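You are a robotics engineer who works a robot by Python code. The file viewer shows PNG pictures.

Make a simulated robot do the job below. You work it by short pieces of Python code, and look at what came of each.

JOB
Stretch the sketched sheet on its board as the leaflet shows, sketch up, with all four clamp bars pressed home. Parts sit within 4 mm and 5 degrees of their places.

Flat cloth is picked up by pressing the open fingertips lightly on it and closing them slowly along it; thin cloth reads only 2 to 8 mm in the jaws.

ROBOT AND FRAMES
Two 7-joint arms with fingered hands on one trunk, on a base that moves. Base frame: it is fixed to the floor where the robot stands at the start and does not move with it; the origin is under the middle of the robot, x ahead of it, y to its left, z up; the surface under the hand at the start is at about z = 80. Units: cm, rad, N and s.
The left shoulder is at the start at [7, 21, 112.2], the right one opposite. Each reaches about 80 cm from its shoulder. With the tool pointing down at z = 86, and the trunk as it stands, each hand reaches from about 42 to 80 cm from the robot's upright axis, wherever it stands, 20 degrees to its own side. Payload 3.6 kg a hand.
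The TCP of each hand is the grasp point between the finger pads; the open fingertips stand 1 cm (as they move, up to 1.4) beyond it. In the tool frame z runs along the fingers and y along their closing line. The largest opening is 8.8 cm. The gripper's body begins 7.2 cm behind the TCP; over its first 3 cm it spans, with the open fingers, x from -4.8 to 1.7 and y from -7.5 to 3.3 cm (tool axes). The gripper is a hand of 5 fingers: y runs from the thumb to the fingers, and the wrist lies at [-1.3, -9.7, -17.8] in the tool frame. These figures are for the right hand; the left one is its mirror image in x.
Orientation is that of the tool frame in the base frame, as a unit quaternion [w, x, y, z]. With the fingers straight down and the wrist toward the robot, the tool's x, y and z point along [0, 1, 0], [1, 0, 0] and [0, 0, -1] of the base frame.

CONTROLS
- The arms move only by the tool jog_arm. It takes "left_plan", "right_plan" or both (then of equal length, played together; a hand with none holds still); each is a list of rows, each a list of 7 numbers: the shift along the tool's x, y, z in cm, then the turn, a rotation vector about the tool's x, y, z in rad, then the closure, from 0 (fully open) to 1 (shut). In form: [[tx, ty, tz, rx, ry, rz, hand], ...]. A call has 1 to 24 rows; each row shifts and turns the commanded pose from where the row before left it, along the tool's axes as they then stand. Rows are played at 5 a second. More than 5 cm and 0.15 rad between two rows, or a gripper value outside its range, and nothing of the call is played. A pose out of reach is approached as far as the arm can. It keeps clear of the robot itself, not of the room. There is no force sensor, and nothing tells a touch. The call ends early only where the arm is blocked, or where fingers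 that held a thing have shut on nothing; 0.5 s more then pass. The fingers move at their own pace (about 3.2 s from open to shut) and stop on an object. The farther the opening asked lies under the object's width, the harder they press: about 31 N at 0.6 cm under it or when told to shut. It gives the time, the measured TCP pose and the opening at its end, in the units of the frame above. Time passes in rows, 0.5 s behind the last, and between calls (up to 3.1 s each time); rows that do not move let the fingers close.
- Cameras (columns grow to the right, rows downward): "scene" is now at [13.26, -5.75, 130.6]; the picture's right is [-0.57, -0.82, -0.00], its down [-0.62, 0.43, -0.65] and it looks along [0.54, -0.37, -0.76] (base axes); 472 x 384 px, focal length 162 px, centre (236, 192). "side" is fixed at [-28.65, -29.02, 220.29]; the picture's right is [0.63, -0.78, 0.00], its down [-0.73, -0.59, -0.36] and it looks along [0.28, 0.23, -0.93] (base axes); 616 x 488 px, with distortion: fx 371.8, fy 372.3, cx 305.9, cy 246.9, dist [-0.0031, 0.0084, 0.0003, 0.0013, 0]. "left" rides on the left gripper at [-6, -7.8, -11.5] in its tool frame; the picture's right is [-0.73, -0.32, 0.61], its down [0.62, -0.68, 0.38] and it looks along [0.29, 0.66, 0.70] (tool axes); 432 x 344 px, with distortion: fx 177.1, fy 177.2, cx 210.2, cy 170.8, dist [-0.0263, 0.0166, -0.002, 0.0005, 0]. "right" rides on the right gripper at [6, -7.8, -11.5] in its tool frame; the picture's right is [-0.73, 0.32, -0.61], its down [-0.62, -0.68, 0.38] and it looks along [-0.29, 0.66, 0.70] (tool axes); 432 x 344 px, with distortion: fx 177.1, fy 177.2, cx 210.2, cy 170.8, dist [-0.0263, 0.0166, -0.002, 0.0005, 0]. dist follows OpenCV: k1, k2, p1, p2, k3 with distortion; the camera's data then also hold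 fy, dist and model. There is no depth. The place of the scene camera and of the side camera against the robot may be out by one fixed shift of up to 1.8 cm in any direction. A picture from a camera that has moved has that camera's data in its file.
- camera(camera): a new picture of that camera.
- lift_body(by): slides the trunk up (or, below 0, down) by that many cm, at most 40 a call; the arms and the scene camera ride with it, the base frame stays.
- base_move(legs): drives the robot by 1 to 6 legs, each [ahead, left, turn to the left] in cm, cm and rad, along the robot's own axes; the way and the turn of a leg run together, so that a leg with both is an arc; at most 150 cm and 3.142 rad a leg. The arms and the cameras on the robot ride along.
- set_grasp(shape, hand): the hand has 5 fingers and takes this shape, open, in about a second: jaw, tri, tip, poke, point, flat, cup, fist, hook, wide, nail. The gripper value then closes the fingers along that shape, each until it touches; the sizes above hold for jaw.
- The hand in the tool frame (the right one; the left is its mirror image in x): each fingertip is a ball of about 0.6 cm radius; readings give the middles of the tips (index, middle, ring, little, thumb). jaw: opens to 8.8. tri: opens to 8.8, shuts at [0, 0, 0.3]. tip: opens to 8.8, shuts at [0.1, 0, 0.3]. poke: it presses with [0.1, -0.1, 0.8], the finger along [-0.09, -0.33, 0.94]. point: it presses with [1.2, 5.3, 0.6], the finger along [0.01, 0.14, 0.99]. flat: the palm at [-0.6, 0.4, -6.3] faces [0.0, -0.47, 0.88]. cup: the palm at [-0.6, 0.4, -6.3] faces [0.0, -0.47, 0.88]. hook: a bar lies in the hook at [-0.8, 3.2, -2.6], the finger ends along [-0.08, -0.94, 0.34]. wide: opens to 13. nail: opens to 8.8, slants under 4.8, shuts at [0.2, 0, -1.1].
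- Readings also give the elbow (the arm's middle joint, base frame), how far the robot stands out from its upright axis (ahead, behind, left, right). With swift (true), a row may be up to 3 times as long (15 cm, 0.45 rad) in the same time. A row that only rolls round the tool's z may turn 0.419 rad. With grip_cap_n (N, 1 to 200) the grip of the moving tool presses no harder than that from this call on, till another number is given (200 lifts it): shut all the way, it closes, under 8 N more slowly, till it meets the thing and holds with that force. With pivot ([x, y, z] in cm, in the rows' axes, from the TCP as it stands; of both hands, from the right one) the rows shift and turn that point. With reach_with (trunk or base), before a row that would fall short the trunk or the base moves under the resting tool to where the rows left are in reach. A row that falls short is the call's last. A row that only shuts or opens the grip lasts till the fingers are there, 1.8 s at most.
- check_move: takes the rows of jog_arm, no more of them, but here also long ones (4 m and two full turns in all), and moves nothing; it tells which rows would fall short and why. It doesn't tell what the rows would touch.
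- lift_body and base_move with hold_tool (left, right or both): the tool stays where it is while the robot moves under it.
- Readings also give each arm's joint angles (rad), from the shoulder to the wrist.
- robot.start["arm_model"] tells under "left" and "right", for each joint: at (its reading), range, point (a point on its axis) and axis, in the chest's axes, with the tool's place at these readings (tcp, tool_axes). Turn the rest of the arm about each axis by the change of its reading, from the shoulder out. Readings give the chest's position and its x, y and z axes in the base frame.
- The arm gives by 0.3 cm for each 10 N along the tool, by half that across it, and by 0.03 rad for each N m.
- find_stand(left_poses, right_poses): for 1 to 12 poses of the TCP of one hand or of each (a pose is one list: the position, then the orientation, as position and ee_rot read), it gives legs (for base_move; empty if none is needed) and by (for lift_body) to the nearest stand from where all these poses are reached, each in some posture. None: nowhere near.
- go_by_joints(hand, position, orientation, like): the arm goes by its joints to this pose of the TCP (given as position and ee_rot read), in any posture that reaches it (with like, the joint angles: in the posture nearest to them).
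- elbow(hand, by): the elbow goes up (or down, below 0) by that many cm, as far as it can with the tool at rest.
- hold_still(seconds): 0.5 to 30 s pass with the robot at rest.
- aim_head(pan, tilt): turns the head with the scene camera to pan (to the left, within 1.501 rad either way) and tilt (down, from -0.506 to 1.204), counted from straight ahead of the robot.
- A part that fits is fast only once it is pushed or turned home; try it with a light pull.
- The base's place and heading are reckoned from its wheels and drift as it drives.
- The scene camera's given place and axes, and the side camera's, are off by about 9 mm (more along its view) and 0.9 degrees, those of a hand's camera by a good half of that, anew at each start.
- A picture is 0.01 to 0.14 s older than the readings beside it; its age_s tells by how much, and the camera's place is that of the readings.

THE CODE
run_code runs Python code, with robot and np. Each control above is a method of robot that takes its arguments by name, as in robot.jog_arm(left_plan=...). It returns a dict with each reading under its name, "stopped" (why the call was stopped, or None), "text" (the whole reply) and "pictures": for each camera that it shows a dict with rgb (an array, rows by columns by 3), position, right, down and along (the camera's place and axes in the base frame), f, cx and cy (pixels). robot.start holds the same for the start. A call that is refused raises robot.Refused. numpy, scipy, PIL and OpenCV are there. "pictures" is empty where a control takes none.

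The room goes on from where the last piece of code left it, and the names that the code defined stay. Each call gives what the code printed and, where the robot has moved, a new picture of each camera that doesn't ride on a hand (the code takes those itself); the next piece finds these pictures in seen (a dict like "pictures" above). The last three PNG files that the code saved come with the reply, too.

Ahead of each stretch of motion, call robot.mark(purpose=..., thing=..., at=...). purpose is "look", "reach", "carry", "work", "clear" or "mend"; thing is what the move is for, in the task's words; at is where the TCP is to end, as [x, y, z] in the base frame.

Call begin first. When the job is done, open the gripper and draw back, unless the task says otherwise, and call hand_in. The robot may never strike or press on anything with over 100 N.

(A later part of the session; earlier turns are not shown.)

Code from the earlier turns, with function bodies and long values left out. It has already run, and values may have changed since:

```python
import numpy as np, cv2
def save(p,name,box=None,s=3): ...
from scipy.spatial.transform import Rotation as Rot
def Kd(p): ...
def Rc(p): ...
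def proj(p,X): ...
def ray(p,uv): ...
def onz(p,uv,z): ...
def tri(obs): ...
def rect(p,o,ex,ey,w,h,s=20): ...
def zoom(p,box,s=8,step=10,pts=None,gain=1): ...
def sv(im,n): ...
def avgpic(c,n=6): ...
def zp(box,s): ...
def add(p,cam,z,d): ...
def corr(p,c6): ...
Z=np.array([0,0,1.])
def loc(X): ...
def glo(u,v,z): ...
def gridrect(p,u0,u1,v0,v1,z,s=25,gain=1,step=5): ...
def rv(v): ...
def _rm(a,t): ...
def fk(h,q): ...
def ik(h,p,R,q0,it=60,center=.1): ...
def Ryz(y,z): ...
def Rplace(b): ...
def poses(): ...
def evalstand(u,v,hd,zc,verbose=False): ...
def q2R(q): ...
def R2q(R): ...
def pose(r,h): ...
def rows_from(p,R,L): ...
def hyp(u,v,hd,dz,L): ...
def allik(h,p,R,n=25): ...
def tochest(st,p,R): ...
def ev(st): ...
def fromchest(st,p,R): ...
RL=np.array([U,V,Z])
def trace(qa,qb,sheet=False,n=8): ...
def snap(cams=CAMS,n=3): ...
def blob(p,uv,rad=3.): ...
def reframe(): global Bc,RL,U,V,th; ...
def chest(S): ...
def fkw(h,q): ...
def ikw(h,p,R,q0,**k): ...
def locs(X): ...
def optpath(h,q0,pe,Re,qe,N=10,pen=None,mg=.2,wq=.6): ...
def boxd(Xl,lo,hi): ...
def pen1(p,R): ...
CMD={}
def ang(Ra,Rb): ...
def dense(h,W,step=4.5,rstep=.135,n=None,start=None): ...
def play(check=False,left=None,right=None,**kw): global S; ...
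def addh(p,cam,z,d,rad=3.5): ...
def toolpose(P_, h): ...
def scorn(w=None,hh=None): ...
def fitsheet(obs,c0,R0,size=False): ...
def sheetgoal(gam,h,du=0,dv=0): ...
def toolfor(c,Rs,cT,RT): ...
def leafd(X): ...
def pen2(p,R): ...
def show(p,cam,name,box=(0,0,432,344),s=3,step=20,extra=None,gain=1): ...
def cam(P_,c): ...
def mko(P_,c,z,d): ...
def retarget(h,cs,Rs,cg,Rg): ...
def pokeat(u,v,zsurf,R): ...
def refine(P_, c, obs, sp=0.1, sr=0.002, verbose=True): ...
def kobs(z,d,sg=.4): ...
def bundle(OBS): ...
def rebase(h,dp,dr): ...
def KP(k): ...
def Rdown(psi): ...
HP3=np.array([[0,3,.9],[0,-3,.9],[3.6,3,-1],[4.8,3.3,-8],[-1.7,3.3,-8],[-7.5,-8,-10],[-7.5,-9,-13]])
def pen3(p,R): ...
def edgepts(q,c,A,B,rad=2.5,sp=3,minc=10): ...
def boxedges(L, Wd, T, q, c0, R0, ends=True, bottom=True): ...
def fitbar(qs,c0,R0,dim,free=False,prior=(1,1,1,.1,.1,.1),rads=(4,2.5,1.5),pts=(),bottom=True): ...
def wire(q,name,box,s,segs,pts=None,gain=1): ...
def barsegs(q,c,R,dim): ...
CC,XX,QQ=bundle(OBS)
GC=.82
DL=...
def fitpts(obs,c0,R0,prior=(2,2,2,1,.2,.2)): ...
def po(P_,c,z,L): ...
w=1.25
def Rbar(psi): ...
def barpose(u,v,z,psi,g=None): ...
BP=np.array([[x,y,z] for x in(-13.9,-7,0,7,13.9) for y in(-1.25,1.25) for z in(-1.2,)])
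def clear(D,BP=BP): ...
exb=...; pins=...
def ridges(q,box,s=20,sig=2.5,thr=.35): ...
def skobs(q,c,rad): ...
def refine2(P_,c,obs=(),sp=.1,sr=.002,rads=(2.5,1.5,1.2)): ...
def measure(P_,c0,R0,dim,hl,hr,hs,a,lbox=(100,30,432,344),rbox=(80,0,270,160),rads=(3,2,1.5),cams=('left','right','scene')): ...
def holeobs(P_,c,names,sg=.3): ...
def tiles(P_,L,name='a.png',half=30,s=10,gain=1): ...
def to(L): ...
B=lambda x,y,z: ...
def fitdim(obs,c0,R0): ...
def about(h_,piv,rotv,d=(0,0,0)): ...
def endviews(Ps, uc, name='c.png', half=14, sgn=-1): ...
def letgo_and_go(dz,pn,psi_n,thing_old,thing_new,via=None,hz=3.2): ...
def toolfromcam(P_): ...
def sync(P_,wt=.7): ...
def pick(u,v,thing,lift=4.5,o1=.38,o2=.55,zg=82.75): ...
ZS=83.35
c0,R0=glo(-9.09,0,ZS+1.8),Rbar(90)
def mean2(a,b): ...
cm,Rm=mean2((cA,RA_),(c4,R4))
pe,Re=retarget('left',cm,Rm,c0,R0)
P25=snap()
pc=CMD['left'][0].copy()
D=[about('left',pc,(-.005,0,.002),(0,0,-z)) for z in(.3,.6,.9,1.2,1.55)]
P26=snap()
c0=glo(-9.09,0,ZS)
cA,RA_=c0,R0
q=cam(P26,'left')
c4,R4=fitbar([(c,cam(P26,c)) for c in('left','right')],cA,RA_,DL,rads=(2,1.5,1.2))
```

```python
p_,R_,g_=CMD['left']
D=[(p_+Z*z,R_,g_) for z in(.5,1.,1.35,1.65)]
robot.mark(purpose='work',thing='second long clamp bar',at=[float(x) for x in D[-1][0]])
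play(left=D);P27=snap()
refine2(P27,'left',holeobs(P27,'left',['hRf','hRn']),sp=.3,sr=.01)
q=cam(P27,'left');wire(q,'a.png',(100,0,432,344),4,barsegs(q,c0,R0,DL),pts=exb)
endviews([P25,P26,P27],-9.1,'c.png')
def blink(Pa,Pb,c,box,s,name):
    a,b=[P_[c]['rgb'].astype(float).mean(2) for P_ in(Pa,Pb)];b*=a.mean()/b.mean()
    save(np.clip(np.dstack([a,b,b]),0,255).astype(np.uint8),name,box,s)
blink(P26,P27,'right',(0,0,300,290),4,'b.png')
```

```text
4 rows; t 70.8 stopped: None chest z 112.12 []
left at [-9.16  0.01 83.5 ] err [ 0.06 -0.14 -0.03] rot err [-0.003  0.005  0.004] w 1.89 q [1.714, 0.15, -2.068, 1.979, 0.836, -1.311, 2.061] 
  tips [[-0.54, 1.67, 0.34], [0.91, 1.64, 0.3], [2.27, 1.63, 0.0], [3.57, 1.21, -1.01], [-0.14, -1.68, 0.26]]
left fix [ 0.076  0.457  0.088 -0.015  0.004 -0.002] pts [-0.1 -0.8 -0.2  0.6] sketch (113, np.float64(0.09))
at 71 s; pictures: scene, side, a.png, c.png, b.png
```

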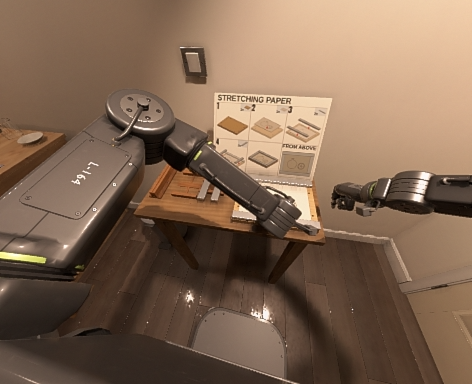

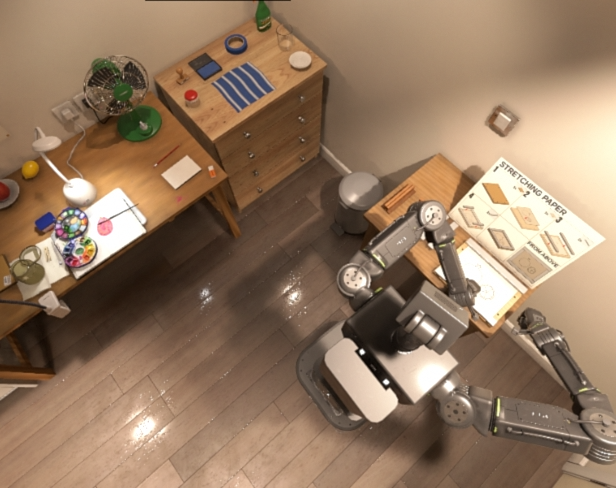

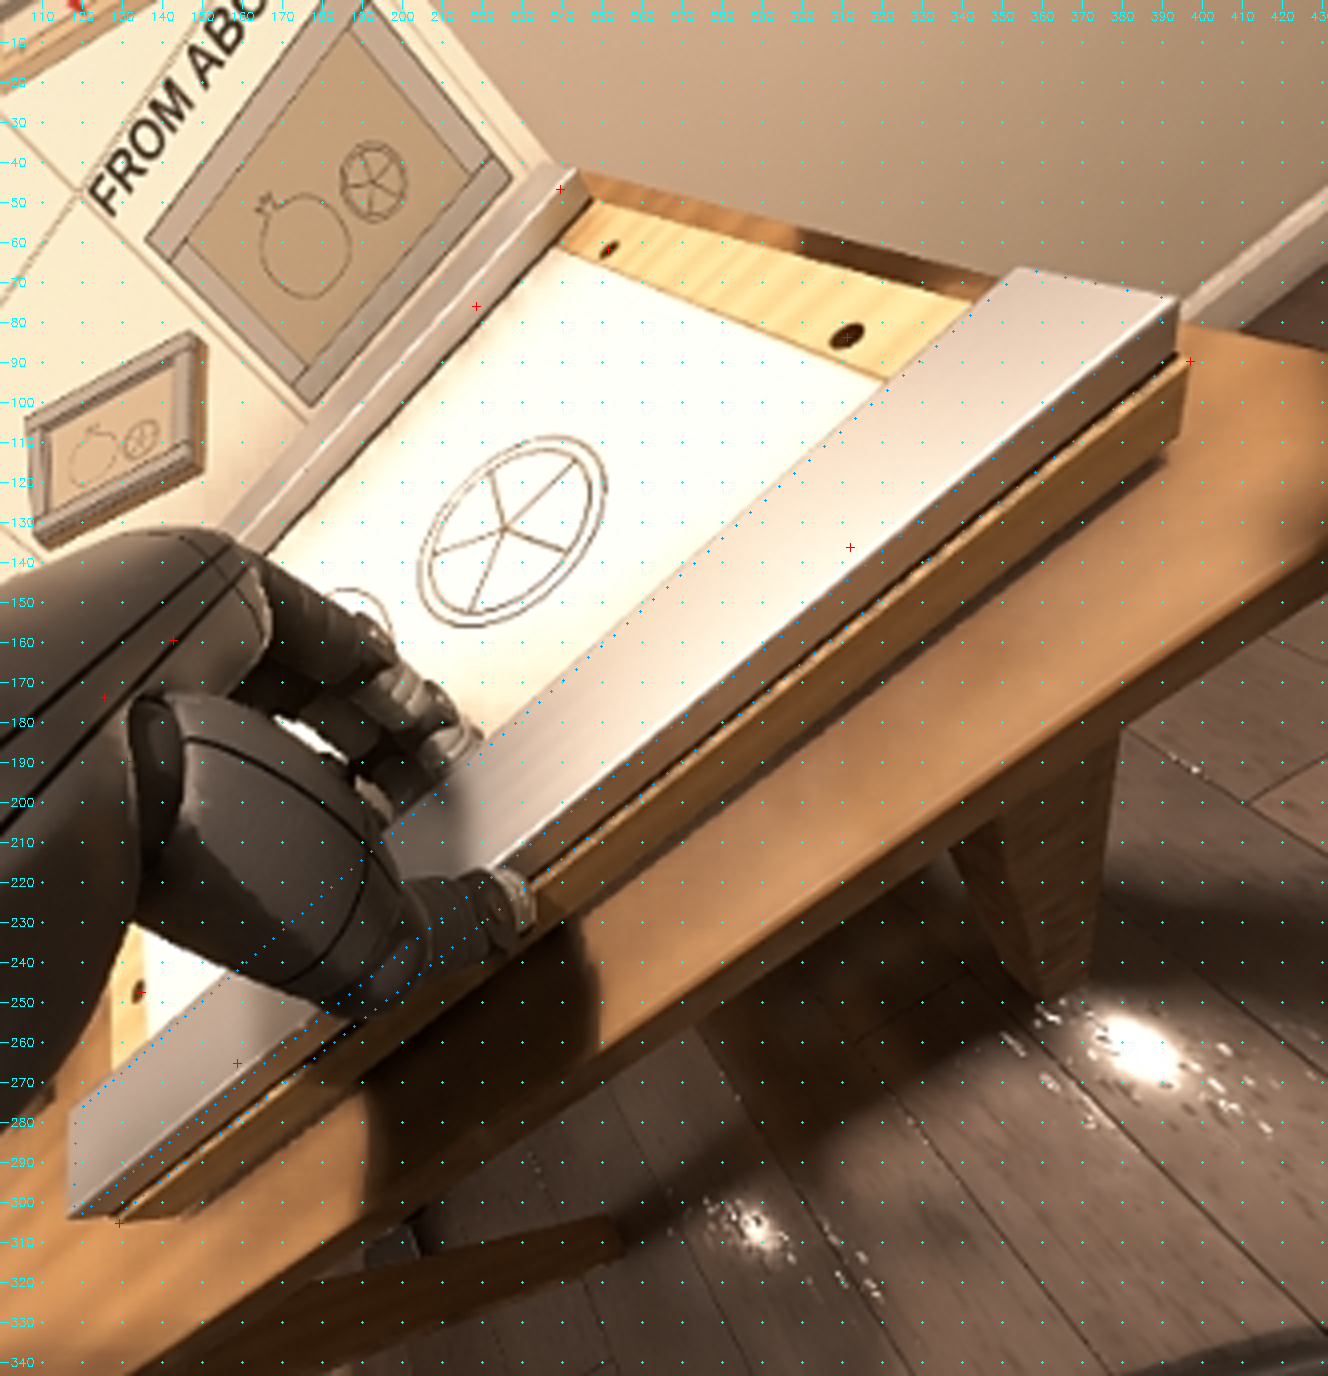

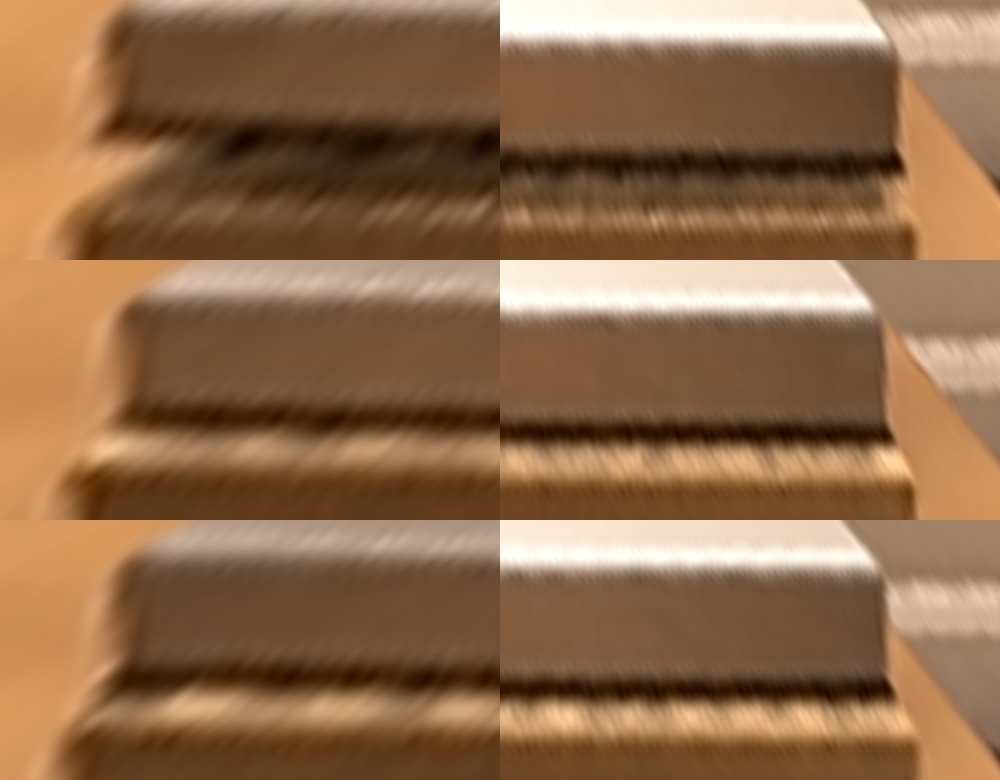

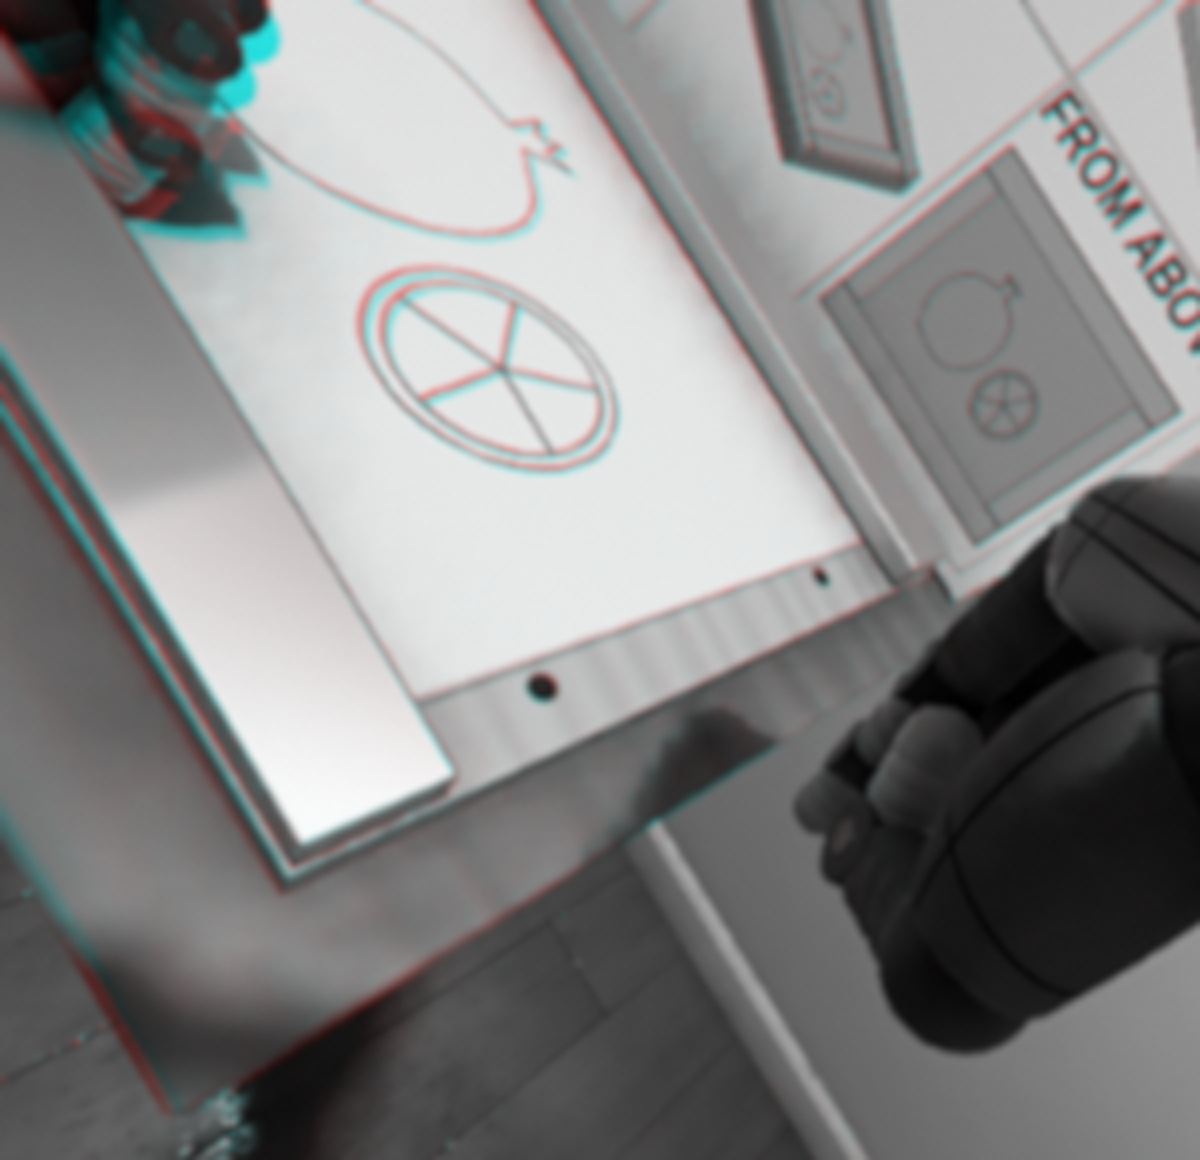

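```python
pC=glo(3.47-.1,26.4+.38,82.75)
D=letgo_and_go(.5,pC,-90,'','')
DR=dense('right',[(glo(-3,-25,87.5),Rdown(48),0)],n=8)
print([round(float(leafd(locs(p+HP3@R.T)).min()),1) for p,R,g in D])
if play(True,left=D,right=[CMD['right']]*4+DR):
    robot.mark(purpose='clear',thing='second long clamp bar',at=[float(x) for x in D[3][0]]);play(left=D[:4])
    robot.mark(purpose='reach',thing='short clamp bar',at=[float(x) for x in pC]);play(left=D[4:],right=DR)
    P28=snap();ex=[KP(k) for k in XX if k[0] in 'CDhP']
    show(P28['left'],'left','a.png',(100,20,432,320),4,10,extra=ex);show(P28['right'],'right','b.png',(0,0,300,240),4,10,extra=ex)
```

```text
[17.3, 17.2, 17.2, 17.9, 18.4, 17.6, 16.4, 15.3, 14.3, 13.3, 12.4, 11.5, 10.7, 9.8, 8.3]
15 rows: every row is in reach
4 rows; t 73.2 stopped: None chest z 112.19 []
left at [-9.09 -0.01 84.62] err [ 0.14 -0.17  0.09] rot err [-0.001  0.001  0.007] w 3.79 q [1.738, 0.152, -2.059, 1.991, 0.86, -1.312, 2.058] 
  tips [[-0.49, 2.57, 0.4], [1.02, 2.63, 0.36], [2.29, 2.55, -0.06], [3.54, 2.76, -0.99], [0.04, -2.67, 0.29]]
11 rows; t 76.0 stopped: None chest z 112.0 []
left at [ 3.45 26.81 85.91] err [ 0.08  0.03 -0.04] rot err [-0.006 -0.001  0.007] w 3.8 q [1.539, 0.848, -1.791, 1.283, 2.269, -1.087, -1.325] 
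  tips [[-0.49, 2.57, 0.4], [1.02, 2.63, 0.36], [2.29, 2.55, -0.06], [3.54, 2.76, -0.99], [0.04, -2.67, 0.29]]
right at [ -2.93 -25.18  87.41] err [ 0.07 -0.18 -0.09] rot err [0.003 0.003 0.   ] w 0.0 q [-1.086, 2.047, 0.712, 1.724, 2.182, -0.564, -0.698] 
  tips [[0.16, 0.05, 0.3], [-0.81, -0.33, -3.93], [-2.09, -0.58, -4.57], [-3.11, -0.73, -5.15], [0.51, -0.3, -3.36]]
at 76 s; pictures: scene, side, a.png, b.png
```

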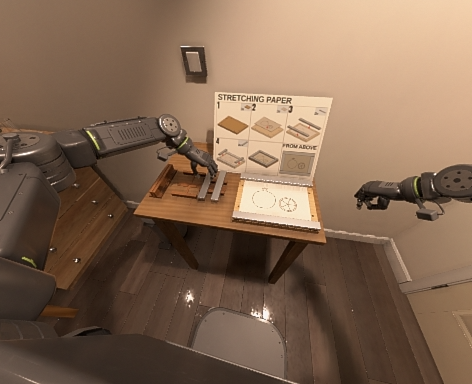

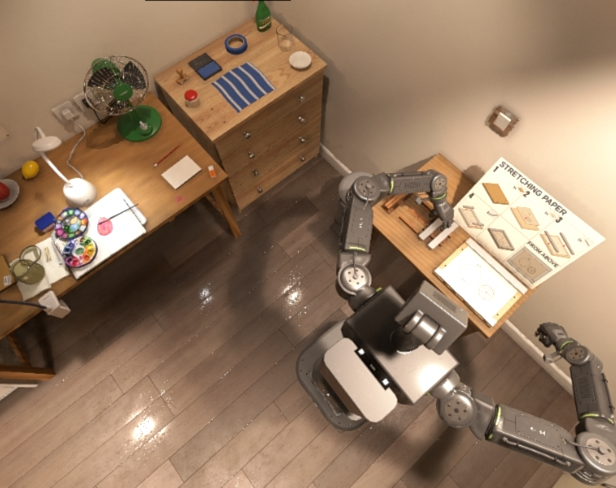

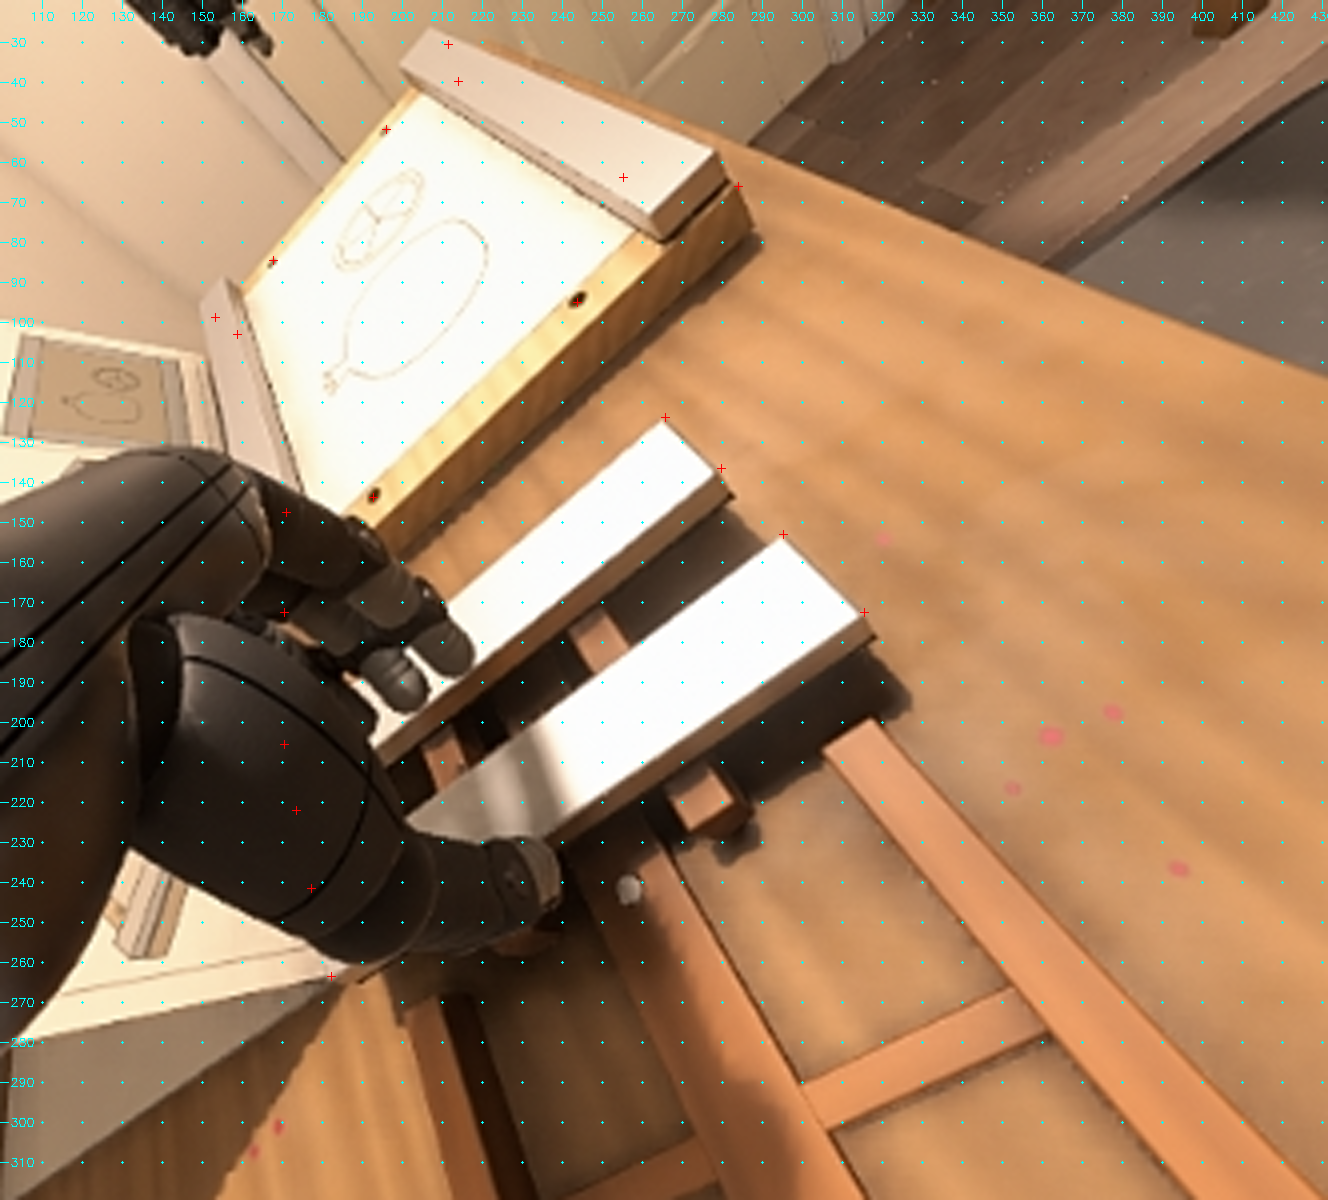

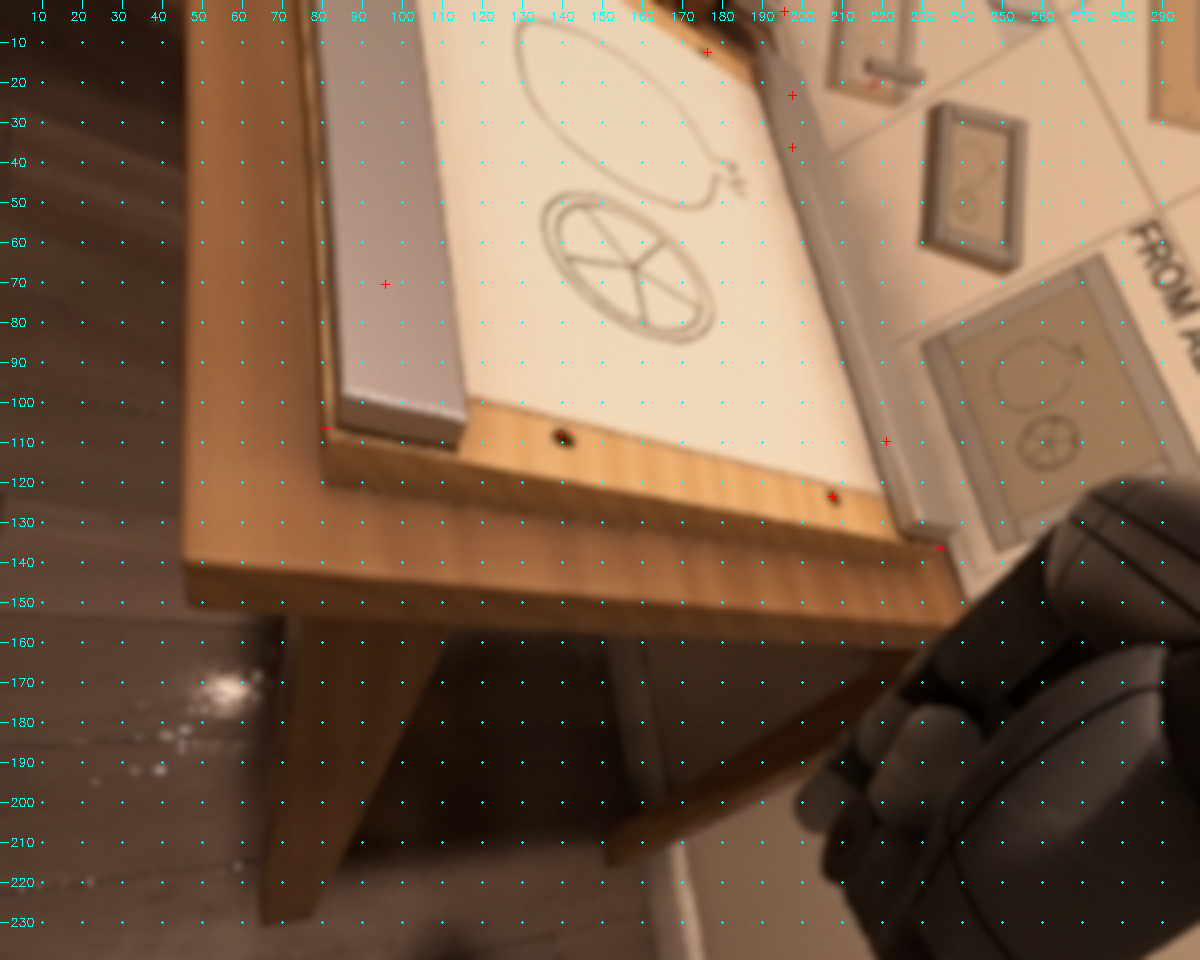

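```python
za=zp((100,20),4);DS=(15.4,2.53,1.22);hs=7.7
refine(P28,'left',kobs(za,dict(Dnr=(663,419),Dnl=(720,472),Cnr=(783,536),Cnl=(863,616),Cfl=(330,978)))+kobs(za,dict(hLn=(577,299),hLf=(373,494)),.8))
cB,RB=fitbar([('left',cam(P28,'left'))],glo(3.47,26.4,82.88),RL.T,DS,prior=(1,1,.03,.001,.001,.1),rads=(2,1.5))
sync(P28)
u_,v_,_=loc(cB)
if abs(v_-26.4)<.15 and abs(u_-3.47)<.2:
    pick(u_-.1,v_,'short clamp bar',o1=.5,o2=.85,lift=5)
    P29=snap();cA,RA_=glo(3.47,27.25,87.9),Rbar(2)
    q=cam(P29,'left');wire(q,'b.png',(100,30,432,320),4,barsegs(q,cA,RA_,DS),pts=ex)
    q=cam(P29,'scene');wire(q,'a.png',(160,140,250,215),12,barsegs(q,cA,RA_,DS),pts=ex)
```

```text
left pose fix [ 0.035 -0.056  0.01   0.001 -0.     0.   ] res [ 0.8 -0.1  0.2 -1.2 -0.6  0.4 -0.  -0.2 -0.1 -0.  -0.1  1.4 -0.4  1.5]
edges [('l', 0, 17, -0.33), ('l', 1, 7, -0.0), ('l', 2, 19, 0.08), ('l', 4, 20, 0.07)]
top centre [ 3.517 26.409 82.91 ] axis [ 1.     0.003 -0.   ] up [0. 0. 1.] dim [15.4   2.53  1.22] sd [0.012 0.017 0.028 0.001 0.001 0.003]
tool: cam [ 3.33  26.619 86.021] read [ 3.447 26.81  85.91 ] cmd [ 3.37 26.78 85.95]
11 rows: every row is in reach
7 rows; t 79.1 stopped: None chest z 112.39 []
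left at [ 3.48 27.35 82.71] err [ 0.06  0.09 -0.04] rot err [ 0.006  0.001 -0.003] w 1.91 q [1.473, 0.824, -1.799, 1.223, 2.276, -1.061, -1.396] 
  tips [[-0.5, 1.82, 0.35], [0.89, 1.71, 0.31], [2.28, 1.47, 0.01], [3.61, 1.37, -1.03], [-0.25, -1.51, 0.21]]
4 rows; t 80.6 stopped: None chest z 112.39 []
left at [ 3.55 27.31 87.76] err [0.13 0.05 0.01] rot err [ 0.006  0.001 -0.003] w 1.95 q [1.557, 0.857, -1.765, 1.281, 2.251, -1.136, -1.311] 
  tips [[-0.54, 1.71, 0.29], [0.89, 1.71, 0.31], [2.35, 1.57, 0.07], [3.61, 1.37, -1.03], [-0.02, -1.61, 0.18]]
at 81 s; pictures: scene, side, b.png, a.png
```

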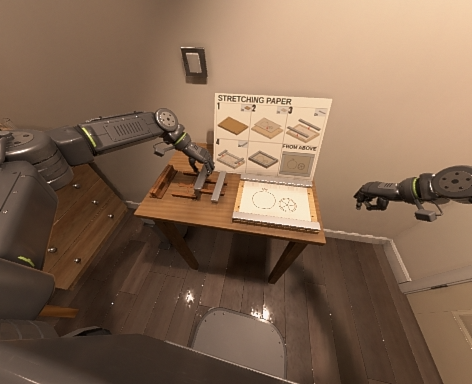

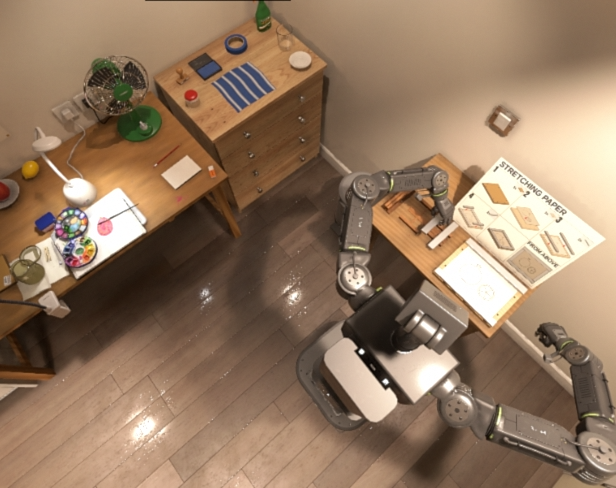

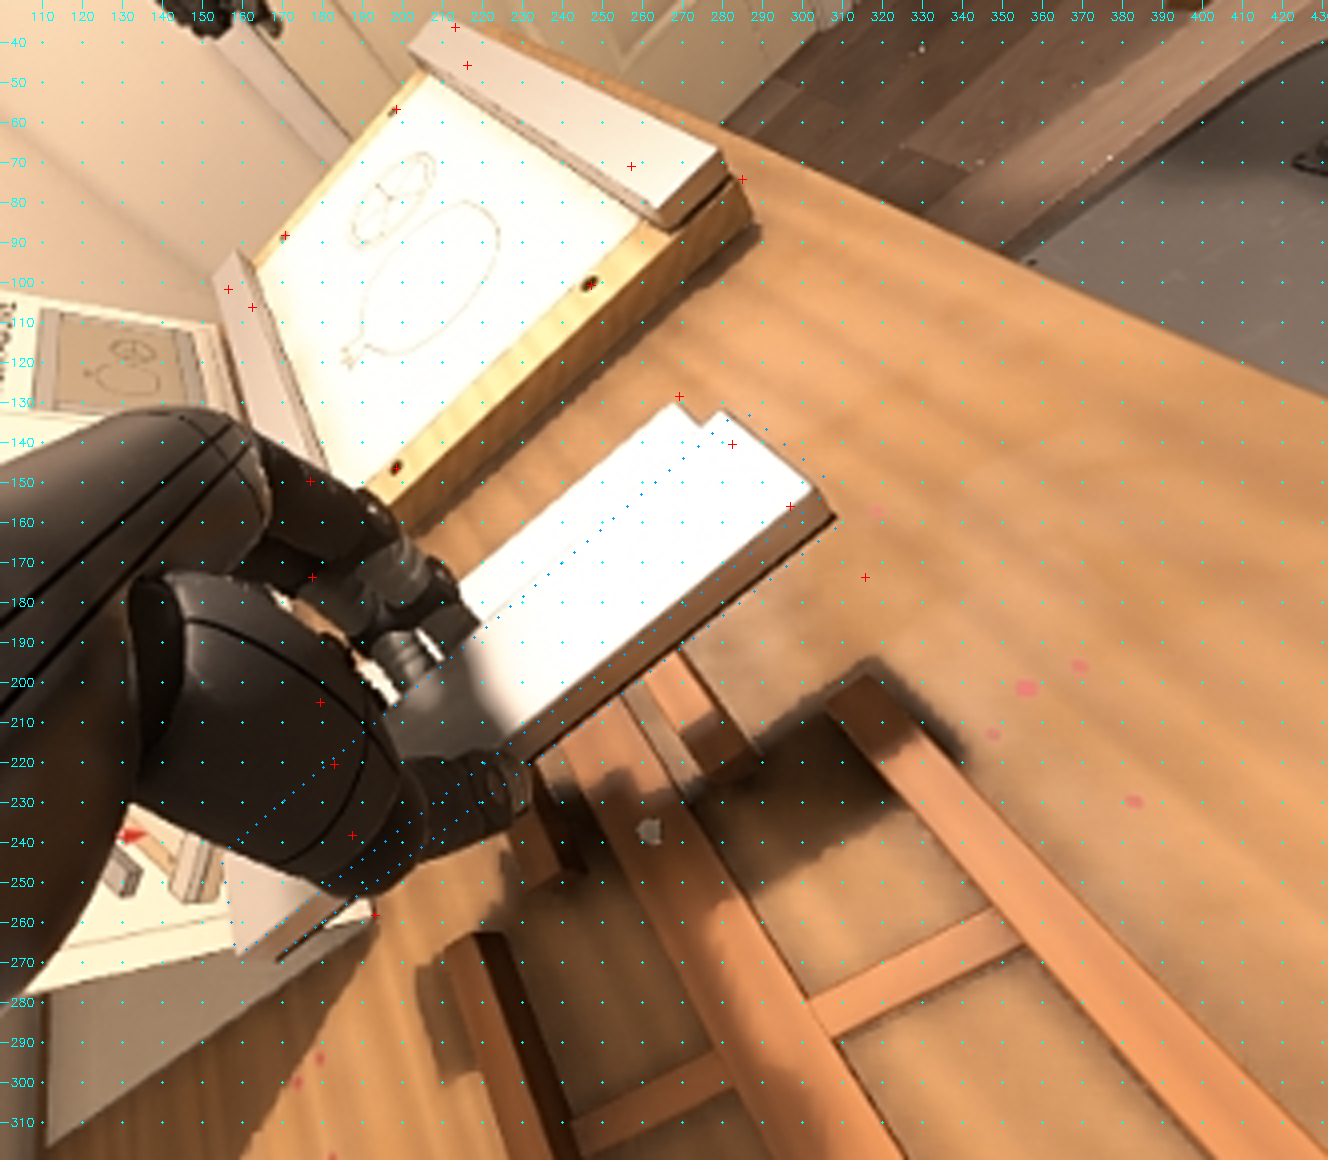

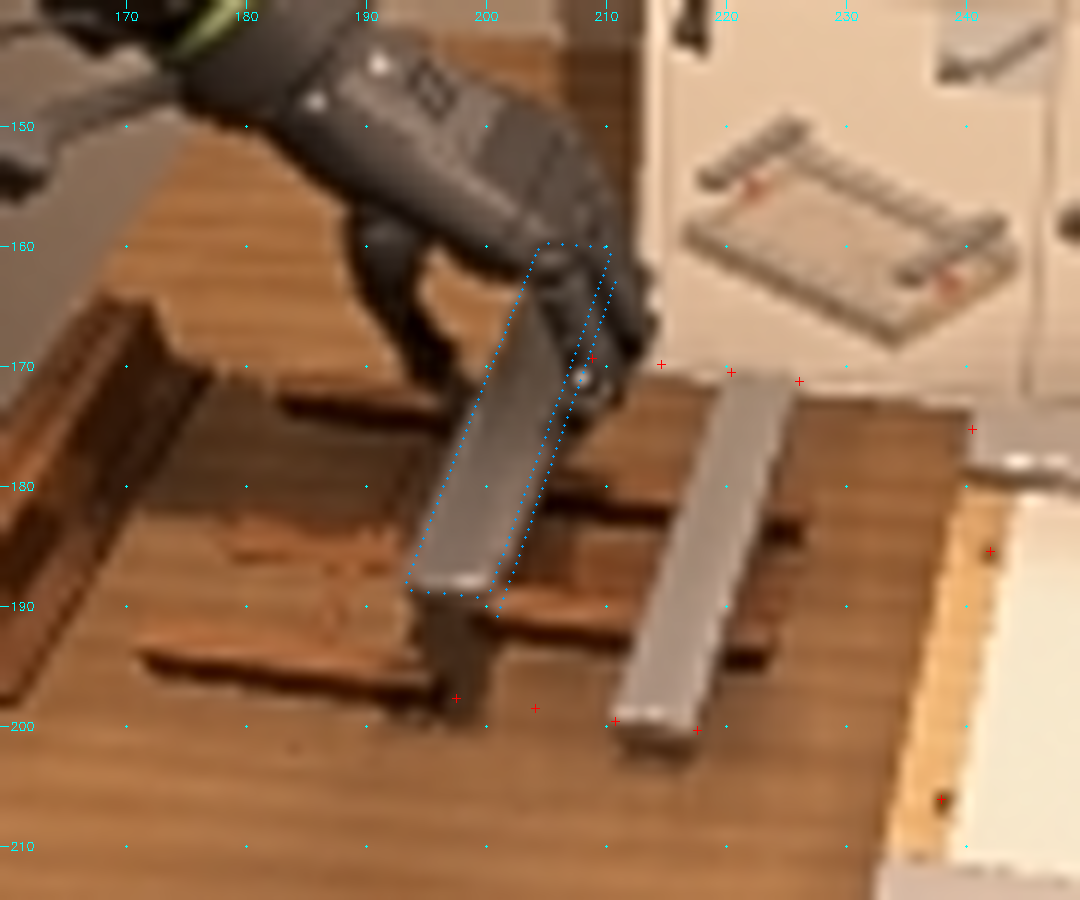

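```python
za=zp((100,30),4);ZS=83.4
refine(P29,'left',kobs(za,dict(Dnr=(674,400)))+kobs(za,dict(hLn=(589,283),hLf=(396,467),hRn=(393,111),hRf=(284,237)),.6))
ob=po(P29,'left',za,[((-hs,-w,0),(720,408)),((-hs,w,0),(816,487)),((-hs,w,-1.2),(838,518)),((hs,w,0),(237,958)),((hs,w,-1.2),(275,963))])+po(P29,'scene',zp((160,140),12),[((-hs,w,0),(410,585)),((-hs,-w,0),(490,592))])
cA,RA_=fitpts(ob,glo(3.5,27.25,87.92),Rbar(2),(.15,1,.07,.03,.03,.2))
sync(P29);p,R,_=CMD['left'];bT,bR=R.T@(cA-p),R.T@RA_;print(bT)
c0,R0=glo(0,-12.6,ZS+1.8),Rbar(0)
W=[barpose(1.8,14,88,0),barpose(.3,-6,87.6,0),barpose(0,-11.5,86.6,0),barpose(0,-12.6,ZS+1.8,0)]
D=dense('left',W,step=4);D=D[:-1]+dense('left',W[-2:],n=2,start=D[-2]);BPS=BP*[7.7/13.9,1,1];clear(D,BPS)
if play(True,left=D+[barpose(0,-12.6,ZS-1.2,0)]):
    robot.mark(purpose='carry',thing='short clamp bar',at=[float(x) for x in barpose(0,-12.6,ZS,0)[0]])
    play(left=D);P30=snap();cA,RA_=c0,R0
    refine2(P30,'left');refine2(P30,'right')
    q=cam(P30,'left');wire(q,'a.png',(110,70,390,344),5,barsegs(q,c0,R0,DS),pts=exb)
    q=cam(P30,'right');wire(q,'b.png',(70,40,250,160),8,barsegs(q,c0,R0,DS),pts=exb+pins(c0,R0,5),gain=1.4)
    q=cam(P30,'scene');wire(q,'c.png',(260,160,345,245),10,barsegs(q,c0,R0,DS),pts=exb)
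```

```text
left pose fix [ 0.08  -0.031 -0.048  0.    -0.001 -0.   ] res [ 0.7 -1.2 -0.4  1.5 -0.8  0.9  0.6 -0.3  0.1 -0.2]
res [ 0.7  0.3  0.2 -0.2 -0.8 -0.2 -0.5  0.6  0.5 -0.6 -0.5 -0.2  0.  -0.1]
top centre [ 3.598 27.228 87.908] axis [ 0.999  0.04  -0.021] up [ 0.021 -0.013  1.   ]
tool: cam [ 3.463 27.251 87.769] read [ 3.546 27.307 87.76 ] cmd [ 3.417 27.259 87.75 ]
[ 0.11   0.039 -0.142]
[4.9, 5.4, 5.8, 6.2, 6.4, 6.7, 6.8, 7.0, 7.1, 7.1, 6.9, 6.1]
13 rows: every row is in reach
12 rows; t 84.5 stopped: None chest z 112.13 []
left at [ -0.11 -12.43  85.26] err [0.   0.13 0.2 ] rot err [-0.005  0.001  0.004] w 1.96 q [1.497, -0.054, -1.796, 0.958, 2.073, -0.805, -0.771] 
  tips [[-0.54, 1.71, 0.29], [0.88, 1.59, 0.22], [2.29, 1.52, -0.06], [3.61, 1.37, -1.03], [-0.04, -1.57, 0.23]]
left fix [ 0.122  0.032 -0.062  0.    -0.001  0.   ] pts [] sketch (94, np.float64(0.13))
right fix [ 0.013 -0.111 -0.059 -0.001 -0.    -0.001] pts [] sketch (119, np.float64(0.18))
at 85 s; pictures: scene, side, a.png, b.png, c.png
```

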